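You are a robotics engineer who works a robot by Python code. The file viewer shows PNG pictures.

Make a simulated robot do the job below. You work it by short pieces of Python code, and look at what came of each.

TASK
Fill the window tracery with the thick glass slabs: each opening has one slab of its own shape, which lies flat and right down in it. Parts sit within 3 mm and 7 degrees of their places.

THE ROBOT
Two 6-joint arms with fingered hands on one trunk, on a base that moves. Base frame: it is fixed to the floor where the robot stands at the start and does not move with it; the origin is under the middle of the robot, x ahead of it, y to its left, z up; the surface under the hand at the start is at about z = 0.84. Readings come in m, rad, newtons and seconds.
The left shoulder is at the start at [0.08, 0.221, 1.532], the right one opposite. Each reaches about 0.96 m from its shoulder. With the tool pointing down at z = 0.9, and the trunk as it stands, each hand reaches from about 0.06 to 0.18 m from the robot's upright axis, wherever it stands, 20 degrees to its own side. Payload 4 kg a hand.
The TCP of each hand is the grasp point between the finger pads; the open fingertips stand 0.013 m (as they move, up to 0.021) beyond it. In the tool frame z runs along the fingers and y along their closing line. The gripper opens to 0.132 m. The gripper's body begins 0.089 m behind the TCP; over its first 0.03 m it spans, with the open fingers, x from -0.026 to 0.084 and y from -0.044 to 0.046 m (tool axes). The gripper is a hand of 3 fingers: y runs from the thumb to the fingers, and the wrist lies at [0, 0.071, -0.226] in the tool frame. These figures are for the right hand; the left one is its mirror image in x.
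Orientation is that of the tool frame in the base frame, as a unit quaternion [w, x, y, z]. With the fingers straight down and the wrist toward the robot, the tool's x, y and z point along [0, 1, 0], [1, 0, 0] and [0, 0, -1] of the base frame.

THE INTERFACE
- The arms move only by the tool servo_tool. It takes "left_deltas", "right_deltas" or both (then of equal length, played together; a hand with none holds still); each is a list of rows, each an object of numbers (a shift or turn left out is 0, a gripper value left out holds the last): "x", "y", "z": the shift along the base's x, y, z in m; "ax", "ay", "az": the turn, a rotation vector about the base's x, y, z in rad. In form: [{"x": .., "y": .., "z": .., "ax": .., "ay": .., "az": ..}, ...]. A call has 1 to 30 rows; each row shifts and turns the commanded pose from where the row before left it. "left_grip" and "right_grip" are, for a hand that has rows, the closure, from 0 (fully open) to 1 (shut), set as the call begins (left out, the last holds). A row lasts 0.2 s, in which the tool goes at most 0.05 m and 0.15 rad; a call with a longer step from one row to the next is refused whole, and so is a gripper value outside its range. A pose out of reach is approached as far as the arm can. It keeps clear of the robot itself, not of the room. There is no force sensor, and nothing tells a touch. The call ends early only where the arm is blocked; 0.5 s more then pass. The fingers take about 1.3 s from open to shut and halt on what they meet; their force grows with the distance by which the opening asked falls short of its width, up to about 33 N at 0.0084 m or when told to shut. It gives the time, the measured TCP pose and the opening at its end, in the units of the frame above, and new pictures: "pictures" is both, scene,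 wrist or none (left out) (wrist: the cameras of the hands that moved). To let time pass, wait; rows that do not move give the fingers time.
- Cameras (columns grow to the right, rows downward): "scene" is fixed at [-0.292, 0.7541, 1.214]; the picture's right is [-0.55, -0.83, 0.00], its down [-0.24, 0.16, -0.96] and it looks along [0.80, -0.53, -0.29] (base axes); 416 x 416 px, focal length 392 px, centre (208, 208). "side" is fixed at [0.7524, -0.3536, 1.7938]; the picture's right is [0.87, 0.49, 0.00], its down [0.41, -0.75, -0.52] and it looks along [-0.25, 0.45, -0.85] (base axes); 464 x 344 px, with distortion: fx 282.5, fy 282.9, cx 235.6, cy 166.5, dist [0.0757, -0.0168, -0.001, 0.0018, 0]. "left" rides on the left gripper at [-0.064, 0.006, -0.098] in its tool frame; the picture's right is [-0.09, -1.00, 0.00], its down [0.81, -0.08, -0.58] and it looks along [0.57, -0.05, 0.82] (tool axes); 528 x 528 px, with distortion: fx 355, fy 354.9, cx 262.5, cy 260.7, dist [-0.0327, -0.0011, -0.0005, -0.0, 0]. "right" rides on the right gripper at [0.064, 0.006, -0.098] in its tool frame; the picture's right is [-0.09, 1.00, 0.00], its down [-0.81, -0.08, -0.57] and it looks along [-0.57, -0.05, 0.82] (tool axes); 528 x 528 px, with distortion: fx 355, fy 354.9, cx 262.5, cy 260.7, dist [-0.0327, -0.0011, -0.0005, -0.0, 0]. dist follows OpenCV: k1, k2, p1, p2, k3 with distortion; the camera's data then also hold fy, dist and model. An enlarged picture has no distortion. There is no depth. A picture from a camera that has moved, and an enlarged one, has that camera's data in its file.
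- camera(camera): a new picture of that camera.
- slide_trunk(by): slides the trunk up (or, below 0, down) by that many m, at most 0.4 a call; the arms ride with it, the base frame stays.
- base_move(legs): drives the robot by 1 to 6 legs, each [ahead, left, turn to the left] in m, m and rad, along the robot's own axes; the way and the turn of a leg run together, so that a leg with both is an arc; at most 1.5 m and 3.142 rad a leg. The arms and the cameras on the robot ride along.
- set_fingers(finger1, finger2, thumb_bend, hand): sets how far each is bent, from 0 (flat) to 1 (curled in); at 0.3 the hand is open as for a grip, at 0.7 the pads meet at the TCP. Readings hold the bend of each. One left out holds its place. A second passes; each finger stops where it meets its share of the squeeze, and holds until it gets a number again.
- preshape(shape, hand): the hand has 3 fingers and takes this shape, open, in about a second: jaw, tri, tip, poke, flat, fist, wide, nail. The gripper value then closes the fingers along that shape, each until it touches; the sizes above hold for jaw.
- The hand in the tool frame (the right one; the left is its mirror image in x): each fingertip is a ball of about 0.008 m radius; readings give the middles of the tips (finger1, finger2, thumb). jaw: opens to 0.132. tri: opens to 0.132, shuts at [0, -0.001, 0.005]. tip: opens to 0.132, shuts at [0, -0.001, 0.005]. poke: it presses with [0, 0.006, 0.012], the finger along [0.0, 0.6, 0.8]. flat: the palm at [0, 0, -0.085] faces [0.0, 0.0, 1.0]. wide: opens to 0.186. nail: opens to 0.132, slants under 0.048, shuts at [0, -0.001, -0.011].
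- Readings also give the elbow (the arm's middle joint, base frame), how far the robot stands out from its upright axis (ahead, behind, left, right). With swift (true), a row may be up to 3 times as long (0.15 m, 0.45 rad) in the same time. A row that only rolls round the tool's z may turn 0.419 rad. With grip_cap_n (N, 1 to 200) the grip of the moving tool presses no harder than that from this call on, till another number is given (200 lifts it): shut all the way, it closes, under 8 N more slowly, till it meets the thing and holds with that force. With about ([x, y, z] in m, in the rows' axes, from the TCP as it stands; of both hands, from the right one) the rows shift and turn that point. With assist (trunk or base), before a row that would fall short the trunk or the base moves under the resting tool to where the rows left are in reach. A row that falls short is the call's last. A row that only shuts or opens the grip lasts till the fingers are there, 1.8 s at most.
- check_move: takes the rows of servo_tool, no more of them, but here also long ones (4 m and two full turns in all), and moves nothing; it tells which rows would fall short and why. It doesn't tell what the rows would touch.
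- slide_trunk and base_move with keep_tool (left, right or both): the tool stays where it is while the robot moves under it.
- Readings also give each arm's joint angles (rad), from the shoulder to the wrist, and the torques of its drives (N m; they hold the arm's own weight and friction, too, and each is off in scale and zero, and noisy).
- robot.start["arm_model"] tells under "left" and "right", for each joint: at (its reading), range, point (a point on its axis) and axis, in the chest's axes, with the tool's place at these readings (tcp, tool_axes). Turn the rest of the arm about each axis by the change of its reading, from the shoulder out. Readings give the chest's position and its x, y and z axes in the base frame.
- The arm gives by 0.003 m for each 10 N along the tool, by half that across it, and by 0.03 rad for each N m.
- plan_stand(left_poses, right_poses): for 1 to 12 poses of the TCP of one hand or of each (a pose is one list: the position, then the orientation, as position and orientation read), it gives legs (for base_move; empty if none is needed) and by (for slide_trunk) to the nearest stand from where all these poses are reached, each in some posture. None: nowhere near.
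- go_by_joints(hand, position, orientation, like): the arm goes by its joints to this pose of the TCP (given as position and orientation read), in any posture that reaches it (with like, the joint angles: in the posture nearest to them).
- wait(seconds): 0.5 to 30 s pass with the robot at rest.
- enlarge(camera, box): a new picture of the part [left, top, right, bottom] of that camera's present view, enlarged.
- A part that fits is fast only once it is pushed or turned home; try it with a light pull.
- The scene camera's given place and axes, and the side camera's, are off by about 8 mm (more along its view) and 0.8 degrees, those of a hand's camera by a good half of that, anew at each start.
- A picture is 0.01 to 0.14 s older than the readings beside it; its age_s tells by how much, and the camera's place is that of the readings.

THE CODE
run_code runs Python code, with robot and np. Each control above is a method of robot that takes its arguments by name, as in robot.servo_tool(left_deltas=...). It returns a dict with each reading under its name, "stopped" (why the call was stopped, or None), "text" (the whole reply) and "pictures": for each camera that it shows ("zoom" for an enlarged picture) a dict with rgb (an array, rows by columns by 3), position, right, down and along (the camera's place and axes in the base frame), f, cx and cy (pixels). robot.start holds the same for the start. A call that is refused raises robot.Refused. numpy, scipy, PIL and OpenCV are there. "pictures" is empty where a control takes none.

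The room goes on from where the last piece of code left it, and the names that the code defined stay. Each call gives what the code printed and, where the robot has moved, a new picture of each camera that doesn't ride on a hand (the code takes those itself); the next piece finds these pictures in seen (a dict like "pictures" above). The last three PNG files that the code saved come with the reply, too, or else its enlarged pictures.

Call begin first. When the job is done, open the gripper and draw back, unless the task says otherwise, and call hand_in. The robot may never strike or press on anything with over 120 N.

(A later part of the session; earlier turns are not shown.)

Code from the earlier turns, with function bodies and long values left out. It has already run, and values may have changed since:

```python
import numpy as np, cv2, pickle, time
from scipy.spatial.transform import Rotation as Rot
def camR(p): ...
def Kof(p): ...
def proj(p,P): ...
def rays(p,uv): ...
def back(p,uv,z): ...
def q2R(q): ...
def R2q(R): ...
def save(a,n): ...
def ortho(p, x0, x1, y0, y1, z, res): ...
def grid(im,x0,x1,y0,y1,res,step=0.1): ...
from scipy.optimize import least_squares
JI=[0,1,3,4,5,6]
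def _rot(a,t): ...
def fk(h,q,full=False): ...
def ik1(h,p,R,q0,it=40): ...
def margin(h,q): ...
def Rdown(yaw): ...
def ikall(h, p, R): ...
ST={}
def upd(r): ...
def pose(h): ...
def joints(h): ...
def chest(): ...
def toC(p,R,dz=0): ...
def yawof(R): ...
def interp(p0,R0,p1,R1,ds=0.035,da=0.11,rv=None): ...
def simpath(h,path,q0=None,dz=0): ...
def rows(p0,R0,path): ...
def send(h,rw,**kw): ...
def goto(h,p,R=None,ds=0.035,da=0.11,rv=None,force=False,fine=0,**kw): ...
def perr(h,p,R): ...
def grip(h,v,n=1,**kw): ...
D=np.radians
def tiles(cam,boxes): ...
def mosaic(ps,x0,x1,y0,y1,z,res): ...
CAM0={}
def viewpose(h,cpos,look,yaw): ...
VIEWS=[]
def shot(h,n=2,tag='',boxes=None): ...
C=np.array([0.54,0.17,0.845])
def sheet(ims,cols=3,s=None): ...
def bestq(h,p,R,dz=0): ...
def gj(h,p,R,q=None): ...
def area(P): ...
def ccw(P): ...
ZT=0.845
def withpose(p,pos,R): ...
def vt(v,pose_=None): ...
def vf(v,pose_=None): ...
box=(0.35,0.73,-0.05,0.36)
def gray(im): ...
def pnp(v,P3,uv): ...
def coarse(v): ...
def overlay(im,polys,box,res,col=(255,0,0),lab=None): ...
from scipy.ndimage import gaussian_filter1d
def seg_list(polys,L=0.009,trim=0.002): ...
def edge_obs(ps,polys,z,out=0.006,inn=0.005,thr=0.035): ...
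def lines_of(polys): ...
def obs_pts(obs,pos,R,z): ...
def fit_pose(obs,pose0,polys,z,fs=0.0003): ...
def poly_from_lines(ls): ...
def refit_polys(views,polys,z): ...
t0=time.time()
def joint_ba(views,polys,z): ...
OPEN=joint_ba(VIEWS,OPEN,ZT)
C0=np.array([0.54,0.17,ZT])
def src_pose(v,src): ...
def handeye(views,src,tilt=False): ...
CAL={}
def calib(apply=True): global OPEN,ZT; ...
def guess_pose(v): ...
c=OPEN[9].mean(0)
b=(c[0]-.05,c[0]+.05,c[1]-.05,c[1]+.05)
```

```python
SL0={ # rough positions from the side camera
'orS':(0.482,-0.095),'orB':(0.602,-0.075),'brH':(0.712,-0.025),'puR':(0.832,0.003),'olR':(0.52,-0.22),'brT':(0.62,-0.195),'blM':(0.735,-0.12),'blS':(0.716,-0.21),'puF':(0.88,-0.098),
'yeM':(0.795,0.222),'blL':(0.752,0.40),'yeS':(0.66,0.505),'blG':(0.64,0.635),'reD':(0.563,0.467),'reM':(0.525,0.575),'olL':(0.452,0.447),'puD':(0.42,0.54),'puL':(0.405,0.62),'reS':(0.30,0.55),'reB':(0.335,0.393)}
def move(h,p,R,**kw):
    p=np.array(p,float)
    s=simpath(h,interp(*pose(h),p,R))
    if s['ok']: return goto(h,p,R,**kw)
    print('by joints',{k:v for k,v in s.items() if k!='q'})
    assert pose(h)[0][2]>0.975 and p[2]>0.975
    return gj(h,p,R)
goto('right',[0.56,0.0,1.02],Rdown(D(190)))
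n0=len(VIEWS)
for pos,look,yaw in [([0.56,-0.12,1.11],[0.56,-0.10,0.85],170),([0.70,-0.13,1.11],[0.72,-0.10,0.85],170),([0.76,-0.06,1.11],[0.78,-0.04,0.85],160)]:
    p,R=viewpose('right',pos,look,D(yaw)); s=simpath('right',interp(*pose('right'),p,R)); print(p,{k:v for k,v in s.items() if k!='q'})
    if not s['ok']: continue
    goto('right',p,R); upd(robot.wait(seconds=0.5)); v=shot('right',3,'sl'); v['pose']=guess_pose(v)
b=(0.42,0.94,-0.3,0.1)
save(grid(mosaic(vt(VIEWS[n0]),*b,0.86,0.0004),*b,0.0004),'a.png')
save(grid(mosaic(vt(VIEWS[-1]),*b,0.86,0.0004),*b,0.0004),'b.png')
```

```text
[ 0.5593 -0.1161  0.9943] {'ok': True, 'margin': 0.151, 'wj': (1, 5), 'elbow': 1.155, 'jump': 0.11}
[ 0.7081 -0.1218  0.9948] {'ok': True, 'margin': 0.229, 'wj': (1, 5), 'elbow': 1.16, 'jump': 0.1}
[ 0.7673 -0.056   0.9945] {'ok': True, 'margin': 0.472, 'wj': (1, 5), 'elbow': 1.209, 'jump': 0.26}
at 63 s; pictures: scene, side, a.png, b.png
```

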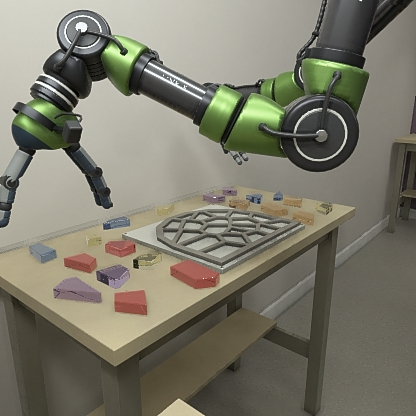

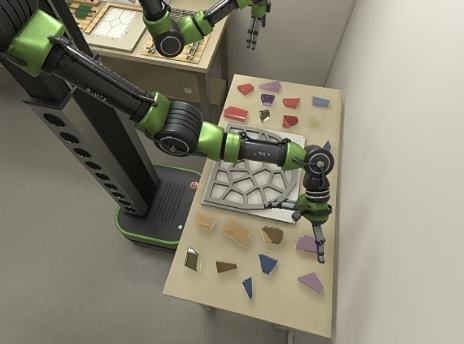

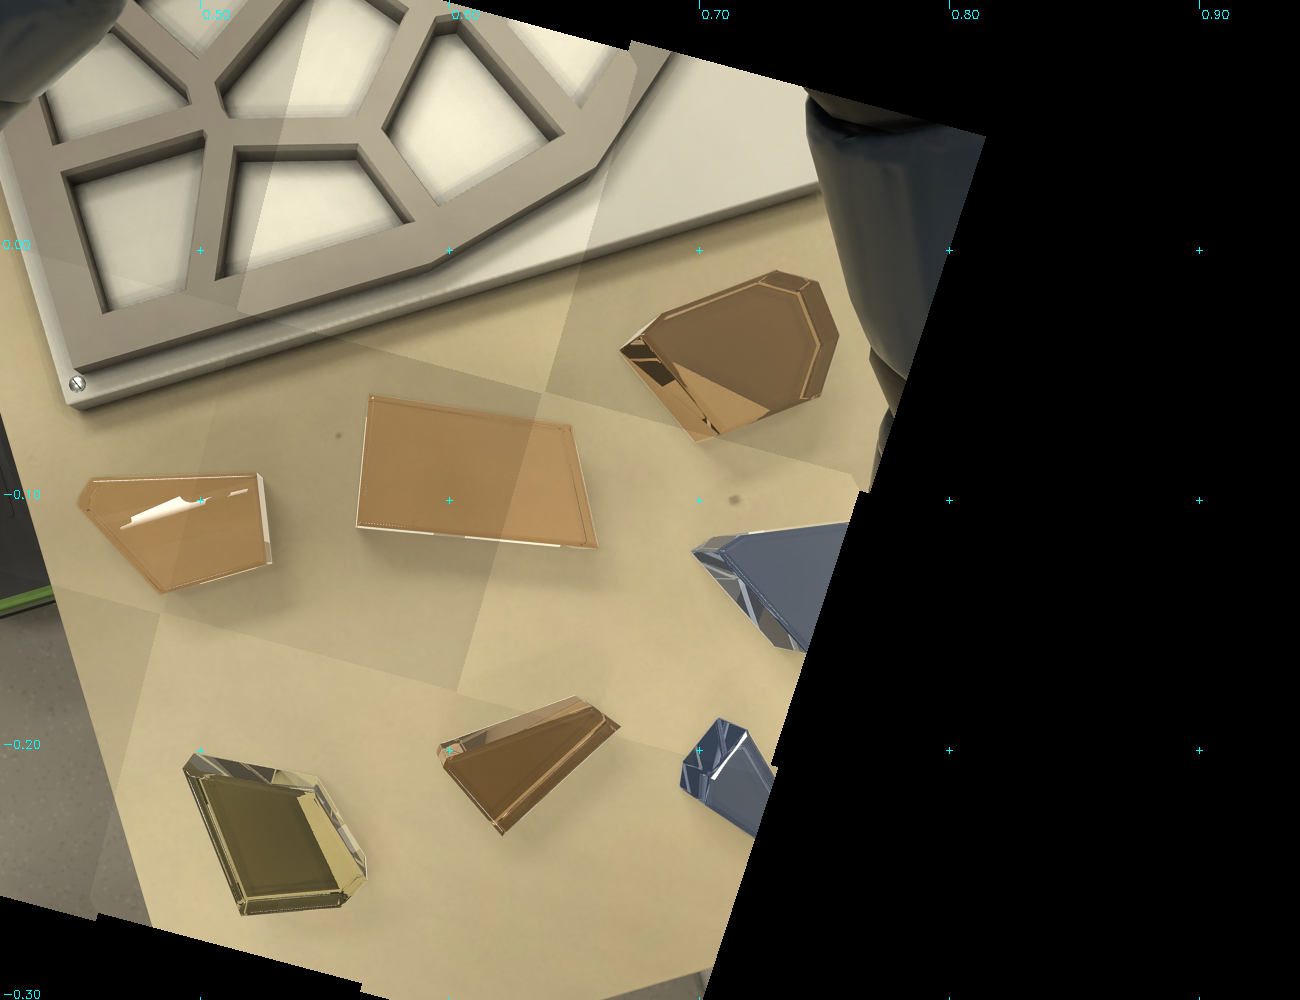

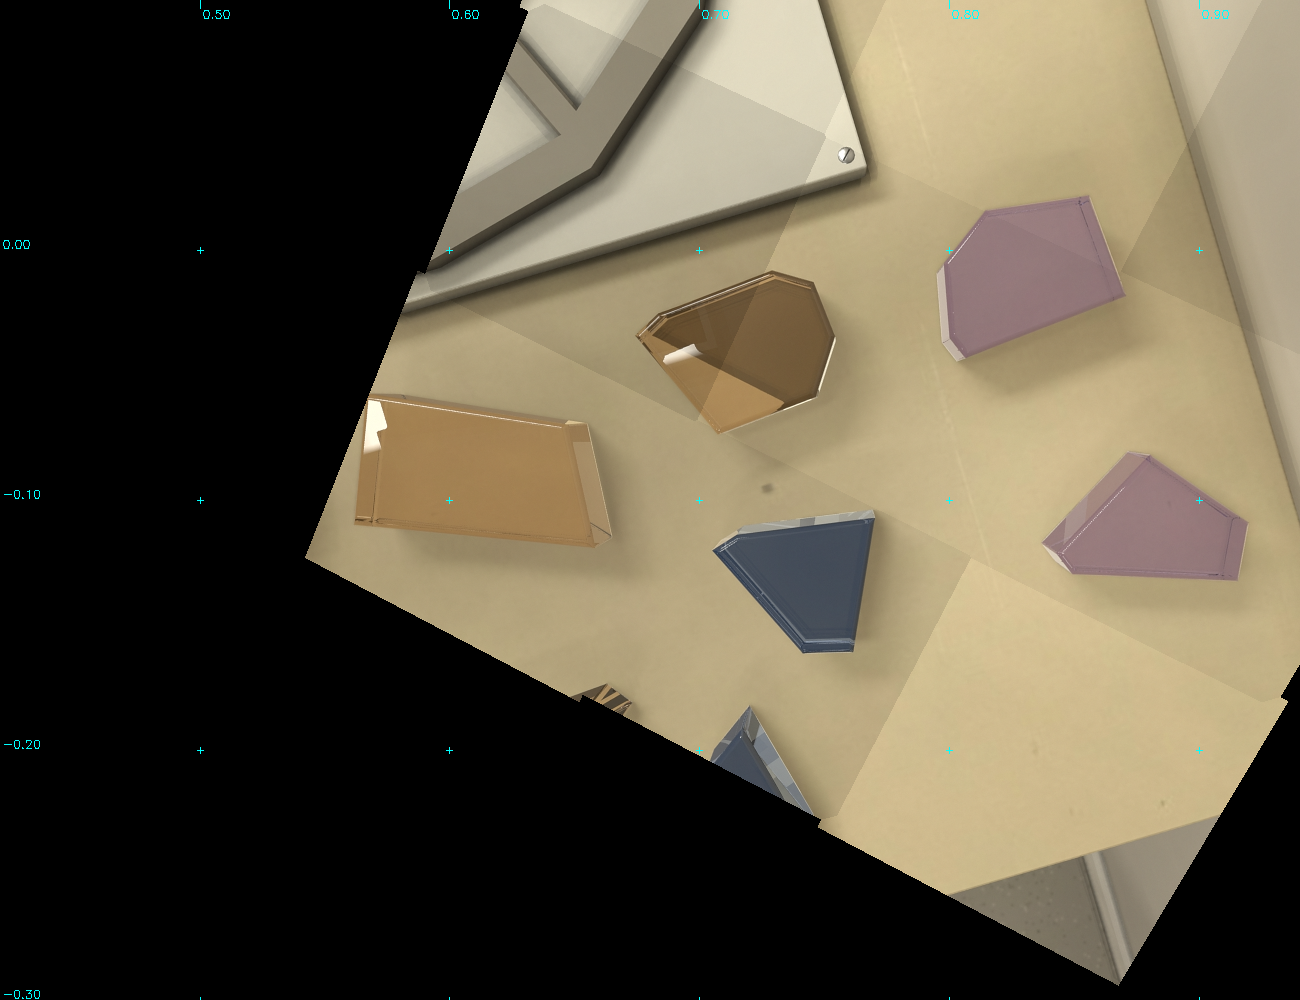

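```python
def look(h,pos,lk,yaw,n=2,tag='sl',allow_gj=False):
    if lk is None: p,R=np.array(pos,float),Rdown(D(yaw))
    else: p,R=viewpose(h,pos,lk,D(yaw))
    s=simpath(h,interp(*pose(h),p,R))
    if not s['ok']:
        print('skip',pos,yaw,{k:v for k,v in s.items() if k!='q'}); return None
    goto(h,p,R); upd(robot.wait(seconds=0.5)); v=shot(h,n,tag); v['pose']=guess_pose(v); return v
look('right',[0.74,0.12,1.12],[0.77,0.2,0.85],160,3)
look('right',[0.72,-0.22,1.10],[0.74,-0.12,0.85],170,3)
look('right',[0.58,-0.24,1.10],[0.58,-0.15,0.85],160,3)
PARK={'right':np.array([0.56,-0.27,1.03]),'left':np.array([0.33,0.56,1.03])}
goto('right',PARK['right'],Rdown(D(150)))
upd(robot.preshape(shape='wide',hand='left'))
n0=len(VIEWS)
for pos,lk,yaw in [([0.5,0.25,1.0],None,-110),([0.50,0.22,0.97],None,-140),([0.47,0.28,1.10],C,-130),([0.53,0.18,1.12],C,-130),([0.55,0.08,1.10],C,-120),([0.52,0.18,0.96],None,-90),([0.5,0.24,0.95],None,-160)]:
    look('left',pos,lk,yaw,2,'tr')
save(sheet([v['full']['rgb'] for v in VIEWS[n0:]],4,360),'a.png')
```

```text
skip [0.74, 0.12, 1.12] 160 {'ok': False, 'i': 5, 'why': 'reach'}
skip [0.55, 0.08, 1.1] -120 {'ok': False, 'i': 2, 'why': 'reach'}
at 86 s; pictures: scene, side, a.png
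```

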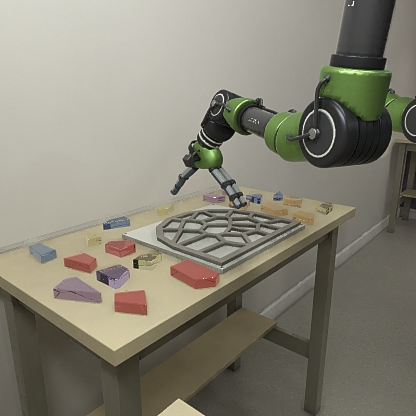

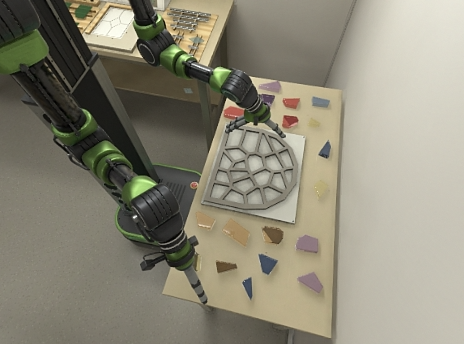

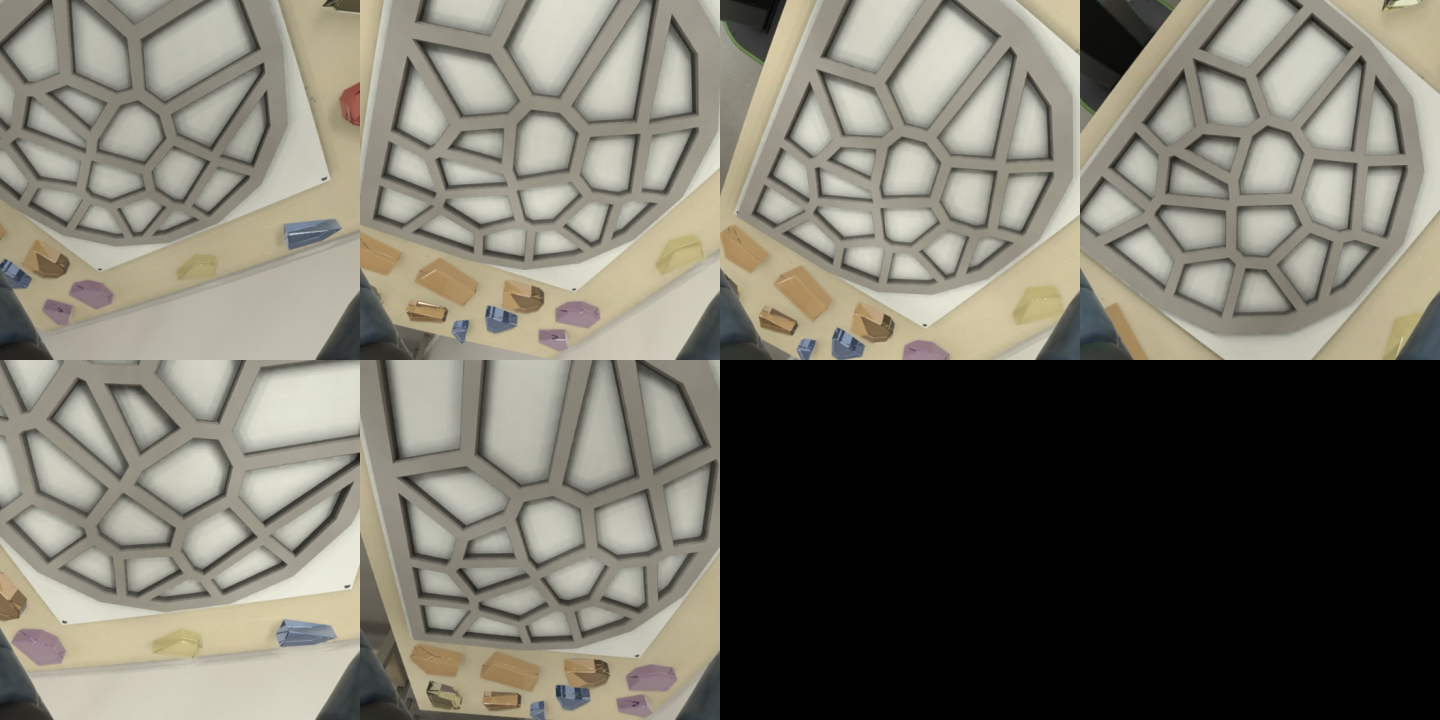

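```python
goto('left',[0.48,0.30,1.02],Rdown(D(-140)))
r=upd(robot.slide_trunk(by=-0.07,keep_tool='both')); print(ST['chest position'],pose('left')[0],pose('right')[0])
n0=len(VIEWS)
for pos,lk,yaw in [([0.70,0.30,1.11],[0.75,0.28,0.85],-130),([0.68,0.44,1.11],[0.70,0.40,0.85],-130),([0.58,0.56,1.11],[0.59,0.53,0.85],-130),([0.46,0.58,1.11],[0.47,0.55,0.85],-130),([0.35,0.54,1.11],[0.35,0.51,0.85],-125),([0.42,0.44,1.11],[0.42,0.46,0.85],-130)]:
    look('left',pos,lk,yaw,3,'sl')
save(sheet([v['full']['rgb'] for v in VIEWS[n0:]],3,480),'a.png')
pickle.dump(VIEWS,open('views.pkl','wb'))
```

```text
[0.0464, 0.0324, 1.462] [0.481  0.3004 1.0189] [ 0.5592 -0.2723  1.0287]
skip [0.7, 0.3, 1.11] -130 {'ok': False, 'i': 6, 'why': 'reach'}
skip [0.68, 0.44, 1.11] -130 {'ok': False, 'i': 6, 'why': 'reach'}
skip [0.35, 0.54, 1.11] -125 {'ok': False, 'margin': -0.013, 'wj': (3, 5), 'elbow': 1.092, 'jump': 0.09}
at 96 s; pictures: scene, side, a.png
```

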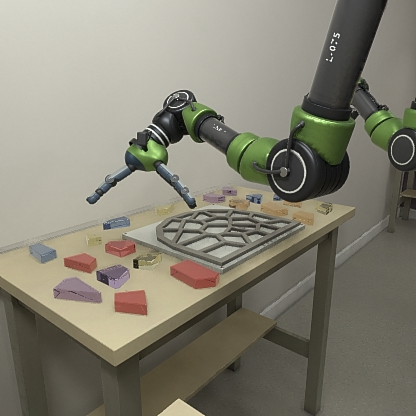

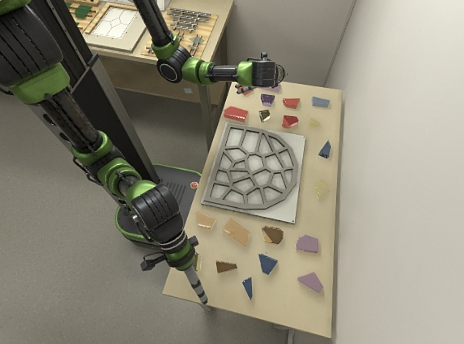

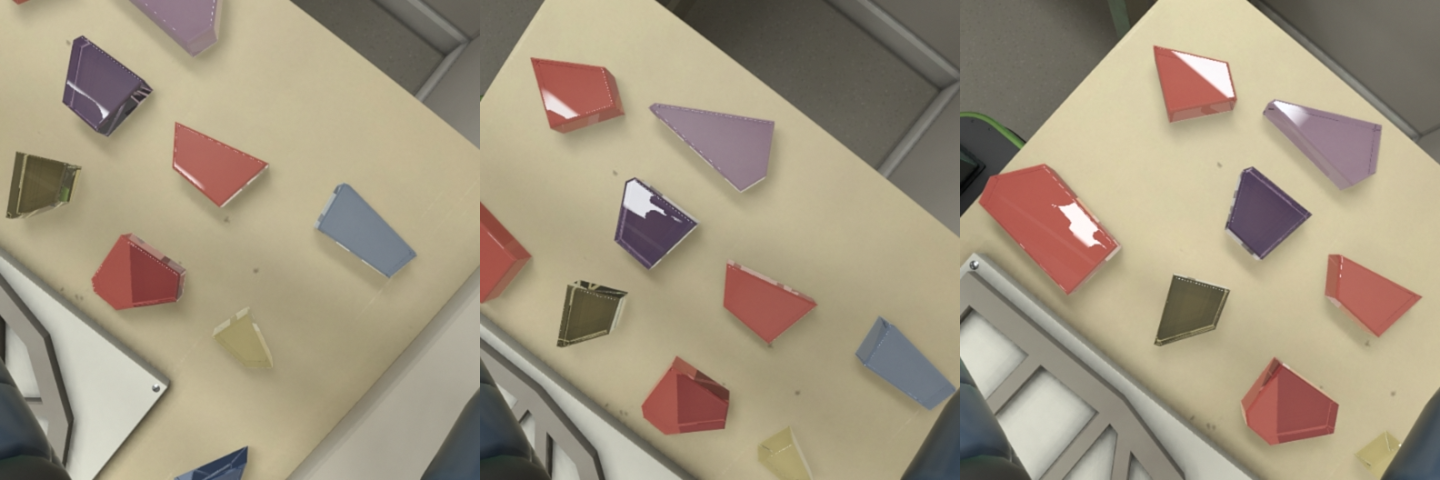

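```python
goto('left',[0.53,0.30,1.02],Rdown(D(-130)))
gj('left',[0.53,0.30,1.02],Rdown(D(140))); print(joints('left'))
n0=len(VIEWS)
for pos,lk,yaw,n,tag in [([0.58,0.2,0.98],None,140,2,'tr'),([0.60,0.18,0.96],None,105,2,'tr'),([0.56,0.18,1.12],C,120,2,'tr'),([0.64,0.08,1.10],C,120,2,'tr'),([0.66,0.28,1.10],C,130,2,'tr'),
    ([0.72,0.24,1.11],[0.72,0.26,0.85],120,3,'sl'),([0.69,0.40,1.11],[0.69,0.42,0.85],120,3,'sl'),([0.40,0.52,1.11],[0.36,0.50,0.85],140,3,'sl'),([0.52,0.26,0.97],None,170,2,'tr')]:
    look('left',pos,lk,yaw,n,tag)
save(sheet([v['full']['rgb'] for v in VIEWS[n0:]],5,300),'a.png')
pickle.dump(VIEWS,open('views.pkl','wb'))
```

```text
[-0.106  0.199  1.915  0.518 -1.611  2.417]
at 125 s; pictures: scene, side, a.png
```

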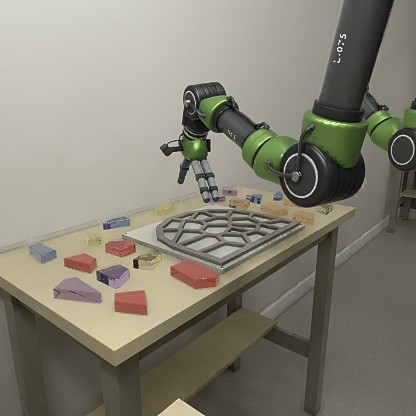

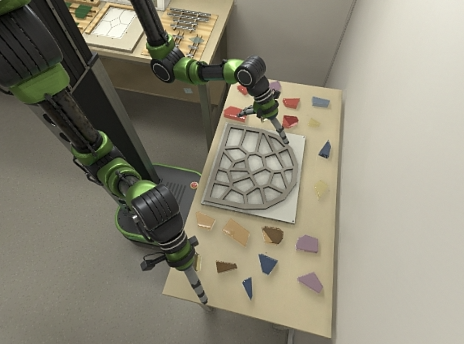

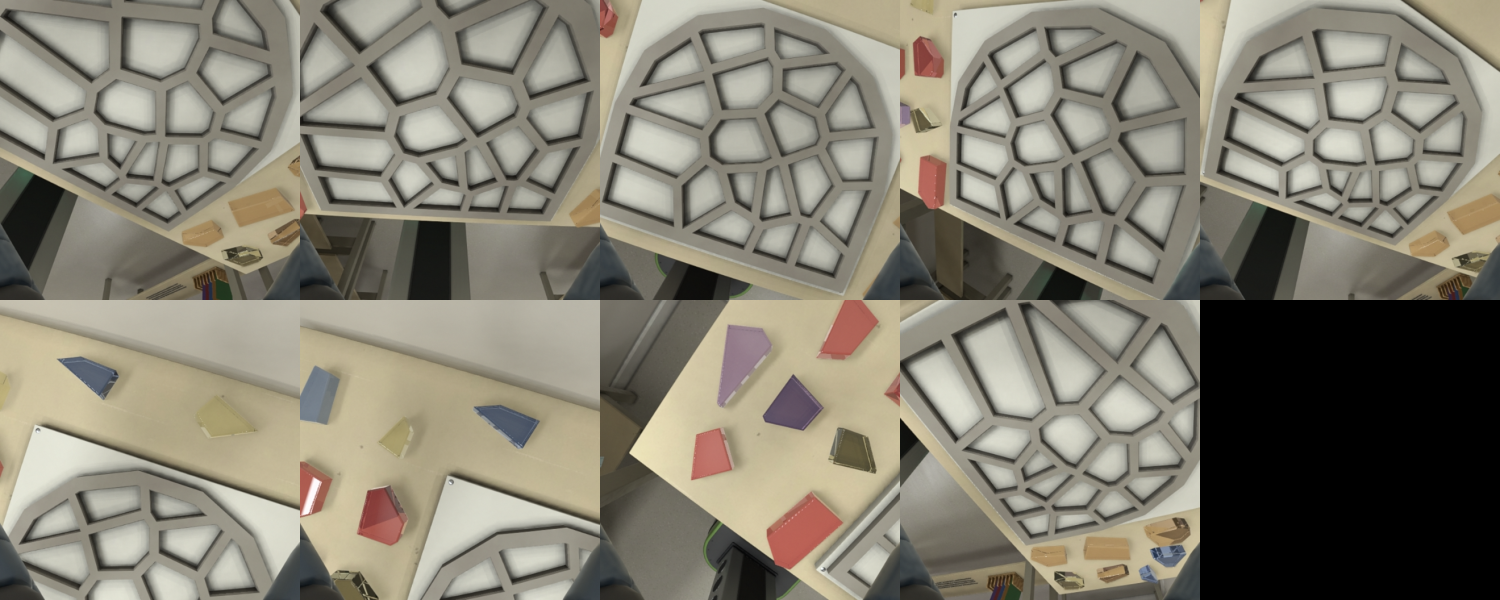

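```python
def register(v,sched=((0.006,0.005),(0.004,0.003),(0.003,0.002)),polys=None):
    for o,i in sched:
        v['obs']=edge_obs(vt(v),OPEN,ZT,out=o,inn=i,thr=0.025)
        if len(v['obs'])<20: del v['obs']; return None
        v['pose'],v['res']=fit_pose(v['obs'],v['pose'],OPEN,ZT)
    return len(v['obs']),round(float(np.median(np.abs(v['res'])))*1e3,3)
for v in VIEWS:
    if v['h']=='left' and v['tag']=='tr':
        print(register(v,((0.007,0.006),(0.006,0.005),(0.004,0.003),(0.003,0.002))), (v['pose'][0]-v['full']['position'])*1e3)
calib(False)
```

```text
(355, 0.03) [ 2.0543 -3.5366 -2.4459]
(403, 0.037) [ 0.4466 -4.4535 -2.2979]
(424, 0.035) [ 1.1257 -5.0962 -2.6846]
(433, 0.028) [ 0.1991 -3.5005 -5.2317]
(304, 0.025) [ 4.2747 -1.8805 -3.0712]
(413, 0.031) [-2.4256 -4.7309 -2.9636]
(392, 0.026) [-4.7977 -2.0047 -3.5002]
(415, 0.018) [-4.0174  1.0053 -2.4941]
(455, 0.02) [-3.2061  0.3726 -5.3351]
(453, 0.029) [-5.1211  0.5986 -2.2855]
(455, 0.027) [-4.2058 -1.057  -2.8201]
(440, 0.034) [-3.0206 -3.4429 -2.8533]
model [ 0.0801  0.1337  0.8155  0.1169 -2.3857] sd [0.1021 0.102  0.3503 0.6004 2.502 ] rms [0.6318 0.5509 0.6383 0.4754 0.5145 0.465 ]
('left', 'cam') [-2.6093  2.004   4.4   ] [ 0.3503  1.5336 -2.9607] sd [0.1911 0.2367 0.6574 0.3402 0.4299 0.6184]
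('left', 'tcp') [-59.6242   8.2313 -96.2669] [ 1.8397  2.0106 -3.2103] sd [0.3672 0.192  0.5942 0.3402 0.4301 0.6183]
('right', 'cam') [ 2.9679 -0.0535 -3.6568] [ 0.627  -9.6734 -1.5057] sd [0.1901 0.2323 0.7003 0.3387 0.426  0.6201]
('right', 'tcp') [  65.7524    8.8911 -100.3912] [ 0.0889 -7.7671 -1.9091] sd [0.4059 0.1963 0.6142 0.3387 0.4259 0.6201]
at 125 s; pictures: none, as the robot has not moved
```

```python
calib(True); print(ZT)
for v in VIEWS:
    if v['tag']=='sl': v['pose']=guess_pose(v)
def inset(P,c):
    Ls=lines_of([P]); ls=[(Ls[0,j][0],Ls[0,j][1]+c) for j in range(len(P))]
    while True:
        Q=poly_from_lines(ls); bad=[j for j in range(len(ls)) if (Q[(j+1)%len(ls)]-Q[j])@np.array([ls[j][0][1],-ls[j][0][0]])<=0]
        if not bad: return Q
        del ls[bad[0]]
def centroid(P):
    Q=np.roll(P,-1,0); cr=P[:,0]*Q[:,1]-P[:,1]*Q[:,0]; return ((P+Q)*cr[:,None]).sum(0)/(3*cr.sum())
def R2(t): return np.array([[np.cos(t),-np.sin(t)],[np.sin(t),np.cos(t)]])
def hull(P): 
    return ccw(P[cv2.convexHull((P*1e3).astype(np.float32),returnPoints=False)[:,0]])
SEG={}; ims=[]
for n,c in SL0.items():
    c=np.array(c); best=None
    for v in VIEWS:
        if v['tag']!='sl': continue
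        u=proj(vf(v),np.array([[c[0]+a,c[1]+b,0.85] for a in(-.04,.04) for b in(-.04,.04)]))
        if (u<0).any() or (u>528).any(): continue
        d=np.linalg.norm(v['pose'][0][:2]-c)
        if best is None or d<best[0]: best=(d,v)
    v=best[1]; b=(c[0]-.075,c[0]+.075,c[1]-.075,c[1]+.075); rs=0.0006
    im=ortho(vf(v),*b,0.86,rs); f=cv2.GaussianBlur(im.astype(np.float32),(0,0),1.0)+5
    ch=np.stack([np.log(f[...,0]/f[...,1]),np.log(f[...,2]/f[...,1]),0.15*np.log(f[...,1])],-1)
    yy,xx=np.mgrid[:250,:250]; ring=(np.hypot(xx-125,yy-125)>75)&(np.hypot(xx-125,yy-125)<110)&(im.sum(2)>0)
    d=np.linalg.norm(ch-np.median(ch[ring],0),axis=2)
    m=(d>(0.05 if n[:2]=='ye' else 0.08)).astype(np.uint8); m=cv2.morphologyEx(m,cv2.MORPH_OPEN,np.ones((3,3),np.uint8))
    k,lb,stt,cen=cv2.connectedComponentsWithStats(m)
    j=min([j for j in range(1,k) if stt[j,4]>800],key=lambda j:np.linalg.norm(cen[j]-125))
    ys,xs=np.where(lb==j); H=hull(np.c_[b[0]+(xs+.5)*rs,b[3]-(ys+.5)*rs]); SEG[n]=(v,H)
    o=overlay(im,[H],b,rs,(0,255,0)); cv2.putText(o,n,(5,20),0,0.6,(255,0,0),2); ims.append(o)
save(sheet(ims,5),'a.png')
AN=np.radians(np.arange(0,360,5)); U=np.c_[np.cos(AN),np.sin(AN)]
MATCH={}
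for n,(v,H) in SEG.items():
    hs=(H@U.T).max(0); pos=v['pose'][0]; k=(pos[2]-0.86)/(pos[2]-0.84); res_=[]
    for i,P in enumerate(OPEN):
        Q0=inset(P,0.0025); Q0=Q0-centroid(P)
        for mir in(1,-1):
            bb=(9,)
            for th in np.radians(np.arange(0,360,2)):
                Q=(Q0*[1,mir])@R2(th).T+centroid(H); Q2=np.vstack([Q,pos[:2]+(Q-pos[:2])*k]); e=hs-(Q2@U.T).max(0)
                t=2*(e@U)/len(U); e=e-U@t; s=np.sqrt((e**2).mean())
                if s<bb[0]: bb=(s,i,mir,th,centroid(H)+t,e.mean())
            res_.append(bb)
    res_.sort(key=lambda a:a[0]); MATCH[n]=res_
    print(n,[(a[1],a[2],round(np.degrees(a[3])),round(a[0]*1e3,2)) for a in res_[:3]],round(res_[0][5]*1e3,2))
```

```text
model [ 0.0801  0.1337  0.8155  0.1169 -2.3857] sd [0.1021 0.102  0.3503 0.6004 2.502 ] rms [0.6318 0.5509 0.6383 0.4754 0.5145 0.465 ]
('left', 'cam') [-2.6093  2.004   4.4   ] [ 0.3503  1.5336 -2.9607] sd [0.1911 0.2367 0.6574 0.3402 0.4299 0.6184]
('left', 'tcp') [-59.6242   8.2313 -96.2669] [ 1.8397  2.0106 -3.2103] sd [0.3672 0.192  0.5942 0.3402 0.4301 0.6183]
('right', 'cam') [ 2.9679 -0.0535 -3.6568] [ 0.627  -9.6734 -1.5057] sd [0.1901 0.2323 0.7003 0.3387 0.426  0.6201]
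('right', 'tcp') [  65.7524    8.8911 -100.3912] [ 0.0889 -7.7671 -1.9091] sd [0.4059 0.1963 0.6142 0.3387 0.4259 0.6201]
0.8617529230054505
orS [(15, 1, 312, np.float64(0.79)), (7, -1, 132, np.float64(2.2)), (8, -1, 240, np.float64(2.43))] -0.47
orB [(0, 1, 68, np.float64(0.74)), (1, -1, 276, np.float64(2.97)), (1, 1, 62, np.float64(4.74))] -0.56
brH [(9, 1, 254, np.float64(0.42)), (5, -1, 160, np.float64(2.24)), (9, -1, 320, np.float64(2.55))] -0.23
puR [(5, 1, 240, np.float64(0.48)), (9, -1, 146, np.float64(2.09)), (15, -1, 72, np.float64(2.77))] 0.42
olR [(10, 1, 314, np.float64(1.25)), (10, -1, 158, np.float64(2.86)), (7, -1, 104, np.float64(3.0))] -1.03
brT [(13, 1, 354, np.float64(1.08)), (13, -1, 66, np.float64(2.62)), (6, 1, 94, np.float64(3.02))] -0.74
blM [(16, 1, 130, np.float64(0.43)), (17, 1, 56, np.float64(2.11)), (16, -1, 200, np.float64(2.29))] 0.35
blS [(6, 1, 14, np.float64(0.48)), (6, -1, 240, np.float64(3.28)), (13, 1, 274, np.float64(3.56))] 0.13
puF [(7, 1, 226, np.float64(0.46)), (19, -1, 250, np.float64(2.18)), (15, -1, 46, np.float64(2.36))] 0.35
yeM [(11, 1, 154, np.float64(1.14)), (13, -1, 314, np.float64(2.48)), (11, -1, 52, np.float64(2.62))] -0.8
blL [(3, 1, 304, np.float64(0.53)), (3, -1, 250, np.float64(1.92)), (4, -1, 54, np.float64(3.53))] 0.4
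yeS [(12, 1, 144, np.float64(1.74)), (12, -1, 234, np.float64(2.99)), (6, -1, 306, np.float64(5.3))] -1.47
blG [(4, 1, 58, np.float64(0.31)), (4, -1, 330, np.float64(2.54)), (18, -1, 24, np.float64(2.74))] 0.25
reD [(8, 1, 324, np.float64(0.72)), (17, -1, 142, np.float64(2.51)), (8, -1, 114, np.float64(2.79))] 0.67
reM [(18, 1, 194, np.float64(0.6)), (4, -1, 158, np.float64(2.84)), (7, 1, 82, np.float64(2.93))] 0.45
olL [(14, 1, 294, np.float64(1.18)), (14, -1, 64, np.float64(2.67)), (13, 1, 252, np.float64(3.92))] -1.09
puD [(17, 1, 66, np.float64(0.35)), (8, -1, 244, np.float64(2.25)), (16, 1, 140, np.float64(2.44))] 0.14
puL [(2, 1, 86, np.float64(0.39)), (2, -1, 332, np.float64(1.51)), (0, 1, 294, np.float64(6.69))] -0.08
reS [(19, 1, 142, np.float64(0.57)), (7, -1, 166, np.float64(2.26)), (17, -1, 288, np.float64(2.69))] 0.33
reB [(1, -1, 74, np.float64(33.21)), (1, 1, 178, np.float64(33.22)), (0, -1, 26, np.float64(34.61))] 31.28
at 125 s; pictures: a.png
```

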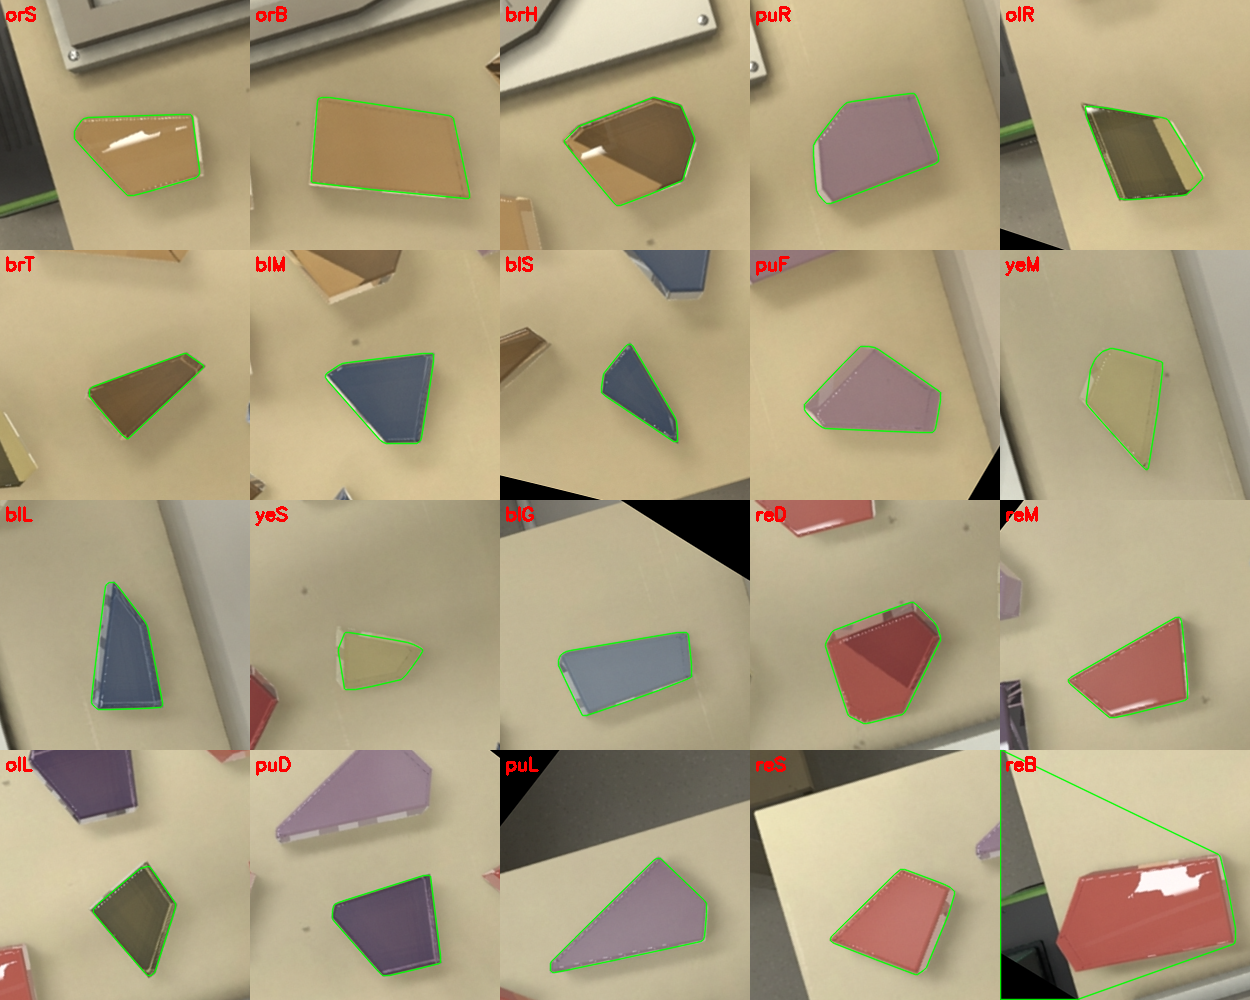

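```python
SLAB={n:dict(o=MATCH[n][0][1],th=MATCH[n][0][3],c=MATCH[n][0][4].copy()) for n in SL0}
SLAB['reB']=dict(o=1,th=D(263),c=np.array([0.346,0.391]))
G=dict(cl=0.0025,zt=0.84,T=0.02)
def shape(i,cl=None): return inset(OPEN[i],G['cl'] if cl is None else cl)-centroid(OPEN[i])
def prism(Q,T): return np.vstack([np.c_[Q,np.zeros(len(Q))],np.c_[Q,np.full(len(Q),T)]])
def Rz(t): return Rot.from_rotvec([0,0,t]).as_matrix()
def slabV(s,g=None):
    g=g or G; return prism(shape(s['o'],g['cl']),g['T'])@Rz(s['th']).T+np.r_[s['c'],g['zt']]
def logim(p):
    if '_L' not in p: p['_L']=np.log(p['rgb'].astype(np.float32)+10)
    return p['_L']
def sil_obs(ps,V,out=0.003,inn=0.003,thr=0.03,L=0.005,mask=None):
    pos=np.asarray(ps[0]['position']); Rc=camR(ps[0]); Q=(V-pos)@Rc
    if (Q[:,2]<0.02).any(): return np.zeros((0,6))
    xy=Q[:,:2]/Q[:,2:]; hi=cv2.convexHull((xy*1000).astype(np.float32),returnPoints=False)[:,0]; cen=V.mean(0); obs=[]
    ds=0.0001; S=np.arange(-out,inn,ds); Ls={}
    for a,b in zip(hi,np.roll(hi,-1)):
        A,B=V[a],V[b]; l=np.linalg.norm(B-A); t=(B-A)/l
        n=np.cross(A-pos,B-pos); n/=np.linalg.norm(n)
        if n@(cen-A)<0: a,b=b,a; A,B=B,A; t=-t; n=-n
        vis=np.linalg.norm(np.cross(t,(A+B)/2-pos))/np.linalg.norm((A+B)/2-pos)
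        trim=0.001/max(vis,0.05)
        if (l-2*trim)*vis<0.002: continue
        k=max(1,int(round((l-2*trim)*vis/L))); ll=(l-2*trim)/k
        for s in range(k):
            c=A+t*(trim+ll*(s+.5))
            if mask is not None and mask(c): continue
            P=c+S[:,None,None]*n+np.linspace(-ll/2,ll/2,11)[None,:,None]*t; cor=P[[0,0,-1,-1],[0,-1,0,-1]]
            for kk,p in enumerate(ps):
                H,W=p['rgb'].shape[:2]; u=proj(p,cor)
                if (u<1).any() or (u[:,0]>W-2).any() or (u[:,1]>H-2).any(): continue
                if kk not in Ls: Ls[kk]=np.log(p['rgb'].astype(np.float32)+10)
                uv=proj(p,P).astype(np.float32); pr=cv2.remap(Ls[kk],uv[...,0],uv[...,1],cv2.INTER_CUBIC).mean(1)
                pxs=np.linalg.norm(uv[-1,5]-uv[0,5])/len(S)
                g=np.linalg.norm(gaussian_filter1d(pr,max(1.0,0.5/pxs),axis=0,order=1,mode='nearest'),axis=1)/pxs
                if g[:4].max()>thr: break
                idx=np.where(g>thr)[0]
                if len(idx)==0: break
                m=idx[0]
                while m+1<len(g) and g[m+1]>=g[m]: m+=1
                if m>=len(g)-2: break
                d=Rc.T@(c+S[m]*n-pos); obs.append((a,b,d[0]/d[2],d[1]/d[2],S[m],np.linalg.norm(d))); break
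    return np.array(obs).reshape(-1,6)
def sil_res(obs,pose_,V):
    pos,R=pose_; d=np.c_[obs[:,2:4],np.ones(len(obs))]@R.T; d/=np.linalg.norm(d,axis=1,keepdims=True)
    n=np.cross(V[obs[:,0].astype(int)]-pos,V[obs[:,1].astype(int)]-pos); n/=np.linalg.norm(n,axis=1,keepdims=True)
    return (n*d).sum(1)*obs[:,5]
def fit_slab(s,views,sched=(0.004,0.003,0.002),verbose=False):
    for w in sched:
        V=slabV(s); O=[(v,sil_obs(vt(v),V,w,w)) for v in views]; O=[(v,o) for v,o in O if len(o)>=6]
        def f(x):
            V=slabV(dict(o=s['o'],c=s['c']+x[:2],th=s['th']+x[2])); return np.concatenate([sil_res(o,v['pose'],V) for v,o in O])
        x=least_squares(f,np.zeros(3),loss='soft_l1',f_scale=0.0004).x; r=f(x); s['c']=s['c']+x[:2]; s['th']+=x[2]
    return O,r
t0=time.time(); OBS={}
slv=[v for v in VIEWS if v['tag']=='sl']
for n,s in SLAB.items():
    vs=[v for v in slv if np.linalg.norm(v['pose'][0][:2]-s['c'])<0.22]
    OBS[n],r=fit_slab(s,vs); print(n,s['o'],s['c'],round(np.degrees(s['th']),1),len(OBS[n]),len(r),round(np.median(np.abs(r))*1e3,2),round(np.median(r)*1e3,2))
print(time.time()-t0)
```

```text
orS 15 [ 0.4921 -0.109 ] 312.2 3 88 0.52 -0.48
orB 0 [ 0.6085 -0.0892] 68.0 5 264 0.6 -0.6
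brH 9 [ 0.7185 -0.0389] 253.3 4 158 0.39 -0.38
puR 5 [ 0.8313 -0.0086] 239.8 2 82 0.62 -0.62
olR 10 [ 0.5299 -0.2374] 315.3 4 106 0.46 -0.44
brT 13 [ 0.6312 -0.2048] 352.9 4 133 0.41 -0.39
blM 16 [ 0.7438 -0.1308] 130.3 5 161 0.48 -0.17
blS 6 [ 0.7239 -0.2211] 13.6 5 106 0.66 -0.34
puF 7 [ 0.8835 -0.1121] 225.4 3 98 0.54 -0.52
yeM 11 [0.7972 0.2061] 154.5 1 38 0.37 -0.34
blL 3 [0.7538 0.3789] 305.0 2 76 0.46 -0.46
yeS 12 [0.6603 0.484 ] 142.5 2 55 0.39 -0.29
blG 4 [0.6418 0.6083] 58.8 3 90 0.51 -0.14
reD 8 [0.5675 0.4429] 324.2 5 140 0.52 -0.28
reM 18 [0.5332 0.5455] 193.2 5 162 0.5 -0.39
olL 14 [0.4604 0.4208] 294.3 4 133 0.5 -0.49
puD 17 [0.4315 0.5096] 67.2 4 148 0.52 -0.52
puL 2 [0.4139 0.5928] 86.4 4 166 0.44 -0.18
reS 19 [0.3131 0.5218] 142.4 3 109 0.38 -0.33
reB 1 [0.3422 0.3907] 271.0 2 28 0.58 0.05
9.882352828979492
at 125 s; pictures: none, as the robot has not moved
```

```python
def tr_res(obs,pose_):
    Ls=lines_of(OPEN) if '_LS' not in globals() else _LS
    N=np.array([Ls[int(o[0]),int(o[1])][0] for o in obs]); Dd=np.array([Ls[int(o[0]),int(o[1])][1] for o in obs])
    return lambda p:(obs_pts(obs,p[0],p[1],ZT)*N).sum(1)-Dd
_LS=lines_of(OPEN)
def dpose(p,y): return p[0]+y[:3],Rot.from_rotvec(y[3:]).as_matrix()@p[1]
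def gn(f,x,iters=5):
    for it in range(iters):
        r,rob=f(x); J=np.array([(f(x+1e-6*e)[0]-r)/1e-6 for e in np.eye(len(x))]).T
        w=np.where(rob,1/np.sqrt(1+(r/1.5)**2),1); x=x-np.linalg.lstsq(J*w[:,None],r*w,rcond=None)[0]
    Jw=J*w[:,None]
    return x,np.sqrt(np.diag(np.linalg.pinv(Jw.T@Jw)))
for v in slv: v['prior']=guess_pose(v)
names=list(SLAB)
for rep in range(2):
    TR={}
    for k,v in enumerate(slv):
        o=edge_obs(vt(v),OPEN,ZT,out=0.003,inn=0.002,thr=0.025)
        if len(o)>10: TR[k]=tr_res(o,v['pose'])
    vid={id(v):k for k,v in enumerate(slv)}; nv=len(slv)
    shp={}
    def f(x):
        g=dict(cl=G['cl']+x[0],zt=G['zt']+x[1],T=G['T']+x[2]); out=[];rob=[]
        ps=[dpose(v['pose'],x[3+6*k:9+6*k]) for k,v in enumerate(slv)]
        for k,v in enumerate(slv):
            out.append(np.r_[(ps[k][0]-v['prior'][0])/0.0005,Rot.from_matrix(ps[k][1]@v['prior'][1].T).as_rotvec()/0.0008]); rob.append(np.zeros(6,bool))
            if k in TR: r=TR[k](ps[k])/0.0002; out.append(r); rob.append(np.ones(len(r),bool))
        for j,n in enumerate(names):
            y=x[3+6*nv+3*j:][:3]; s=SLAB[n]; key=(n,g['cl'])
            if key not in shp: shp[key]=shape(s['o'],g['cl'])
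            V=prism(shp[key],g['T'])@Rz(s['th']+y[2]).T+np.r_[s['c']+y[:2],g['zt']]
            for v,o in OBS[n]: r=sil_res(o,ps[vid[id(v)]],V)/0.0002; out.append(r); rob.append(np.ones(len(r),bool))
        return np.concatenate(out),np.concatenate(rob)
    x,sd=gn(f,np.zeros(3+6*nv+3*len(names)),4); r,rob=f(x)
    print(np.median(np.abs(r[rob]))*0.2,sd[:3]*1e3)
    G=dict(cl=G['cl']+x[0],zt=G['zt']+x[1],T=G['T']+x[2]); print(G)
    for k,v in enumerate(slv): v['pose']=dpose(v['pose'],x[3+6*k:9+6*k])
    for j,n in enumerate(names):
        y=x[3+6*nv+3*j:][:3]; s=SLAB[n]; s['c']=s['c']+y[:2]; s['th']+=y[2]
        vs=[v for v in slv if np.linalg.norm(v['pose'][0][:2]-s['c'])<0.22]
        OBS[n],r=fit_slab(s,vs,(0.002,0.0012) if n!='reB' else (0.005,0.005,0.004,0.002,0.0012))
        if rep==1: print(n,s['o'],s['c'],round(np.degrees(s['th']),1),len(OBS[n]),len(r),round(np.median(np.abs(r))*1e3,2),round(np.median(r)*1e3,2))
def draw_prism(im,p,V,col=(0,255,0)):
    n=len(V)//2; u=np.round(proj(p,V)*16).astype(np.int32)
    cv2.polylines(im,[u[n:]],True,col,1,cv2.LINE_AA,4); cv2.polylines(im,[u[:n]],True,(0,160,255),1,cv2.LINE_AA,4)
    return im
ims=[]
for n,s in SLAB.items():
    v=SEG[n][0]; c=s['c']; b=(c[0]-.06,c[0]+.06,c[1]-.06,c[1]+.06); z=G['zt']+G['T']
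    V=slabV(s); k=len(V)//2; pos=v['pose'][0]; B=(pos+(V[:k]-pos)*(pos[2]-z)/(pos[2]-G['zt']))[:,:2]
    o=overlay(overlay(mosaic(vt(v),*b,z,0.0004),[V[k:,:2]],b,0.0004,(0,255,0)),[B],b,0.0004,(0,200,255)); cv2.putText(o,n+' %d'%s['o'],(5,20),0,0.6,(255,0,0),2); ims.append(o)
save(sheet(ims,5),'a.png')
```

```text
0.10990049439274763 [0.01   0.074  0.0575]
{'cl': np.float64(0.002142653189558494), 'zt': np.float64(0.8412576529627646), 'T': np.float64(0.020046606785998813)}
0.11399739839362528 [0.0097 0.0713 0.0531]
{'cl': np.float64(0.002138664470970444), 'zt': np.float64(0.8412883493497512), 'T': np.float64(0.020109751683608765)}
orS 15 [ 0.4912 -0.1093] 311.9 3 89 0.19 -0.1
orB 0 [ 0.6077 -0.0897] 68.0 5 272 0.19 0.0
brH 9 [ 0.7174 -0.0394] 253.1 4 167 0.2 0.03
puR 5 [ 0.8302 -0.0091] 240.2 2 84 0.19 -0.09
olR 10 [ 0.5288 -0.2372] 315.1 4 108 0.17 0.04
brT 13 [ 0.63   -0.2048] 352.9 4 136 0.19 0.02
blM 16 [ 0.7423 -0.1313] 130.5 5 170 0.16 0.04
blS 6 [ 0.7226 -0.2214] 14.0 5 110 0.13 0.08
puF 7 [ 0.8822 -0.1124] 225.5 3 112 0.19 -0.07
yeM 11 [0.7965 0.2056] 154.7 1 37 0.1 0.03
blL 3 [0.7537 0.3781] 304.9 2 78 0.14 -0.08
yeS 12 [0.6603 0.483 ] 142.0 3 74 0.18 0.0
blG 4 [0.6418 0.6077] 58.7 3 110 0.11 0.01
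reD 8 [0.5677 0.4427] 323.6 5 165 0.14 0.03
reM 18 [0.5332 0.5451] 193.2 5 169 0.17 0.07
olL 14 [0.4606 0.4211] 294.3 4 137 0.19 -0.08
puD 17 [0.4316 0.5096] 67.2 4 158 0.28 -0.21
puL 2 [0.4142 0.5924] 86.4 4 171 0.12 0.1
reS 19 [0.314 0.522] 142.5 3 119 0.11 0.1
reB 1 [0.3416 0.3886] 275.0 2 31 0.2 0.1
at 125 s; pictures: a.png
```

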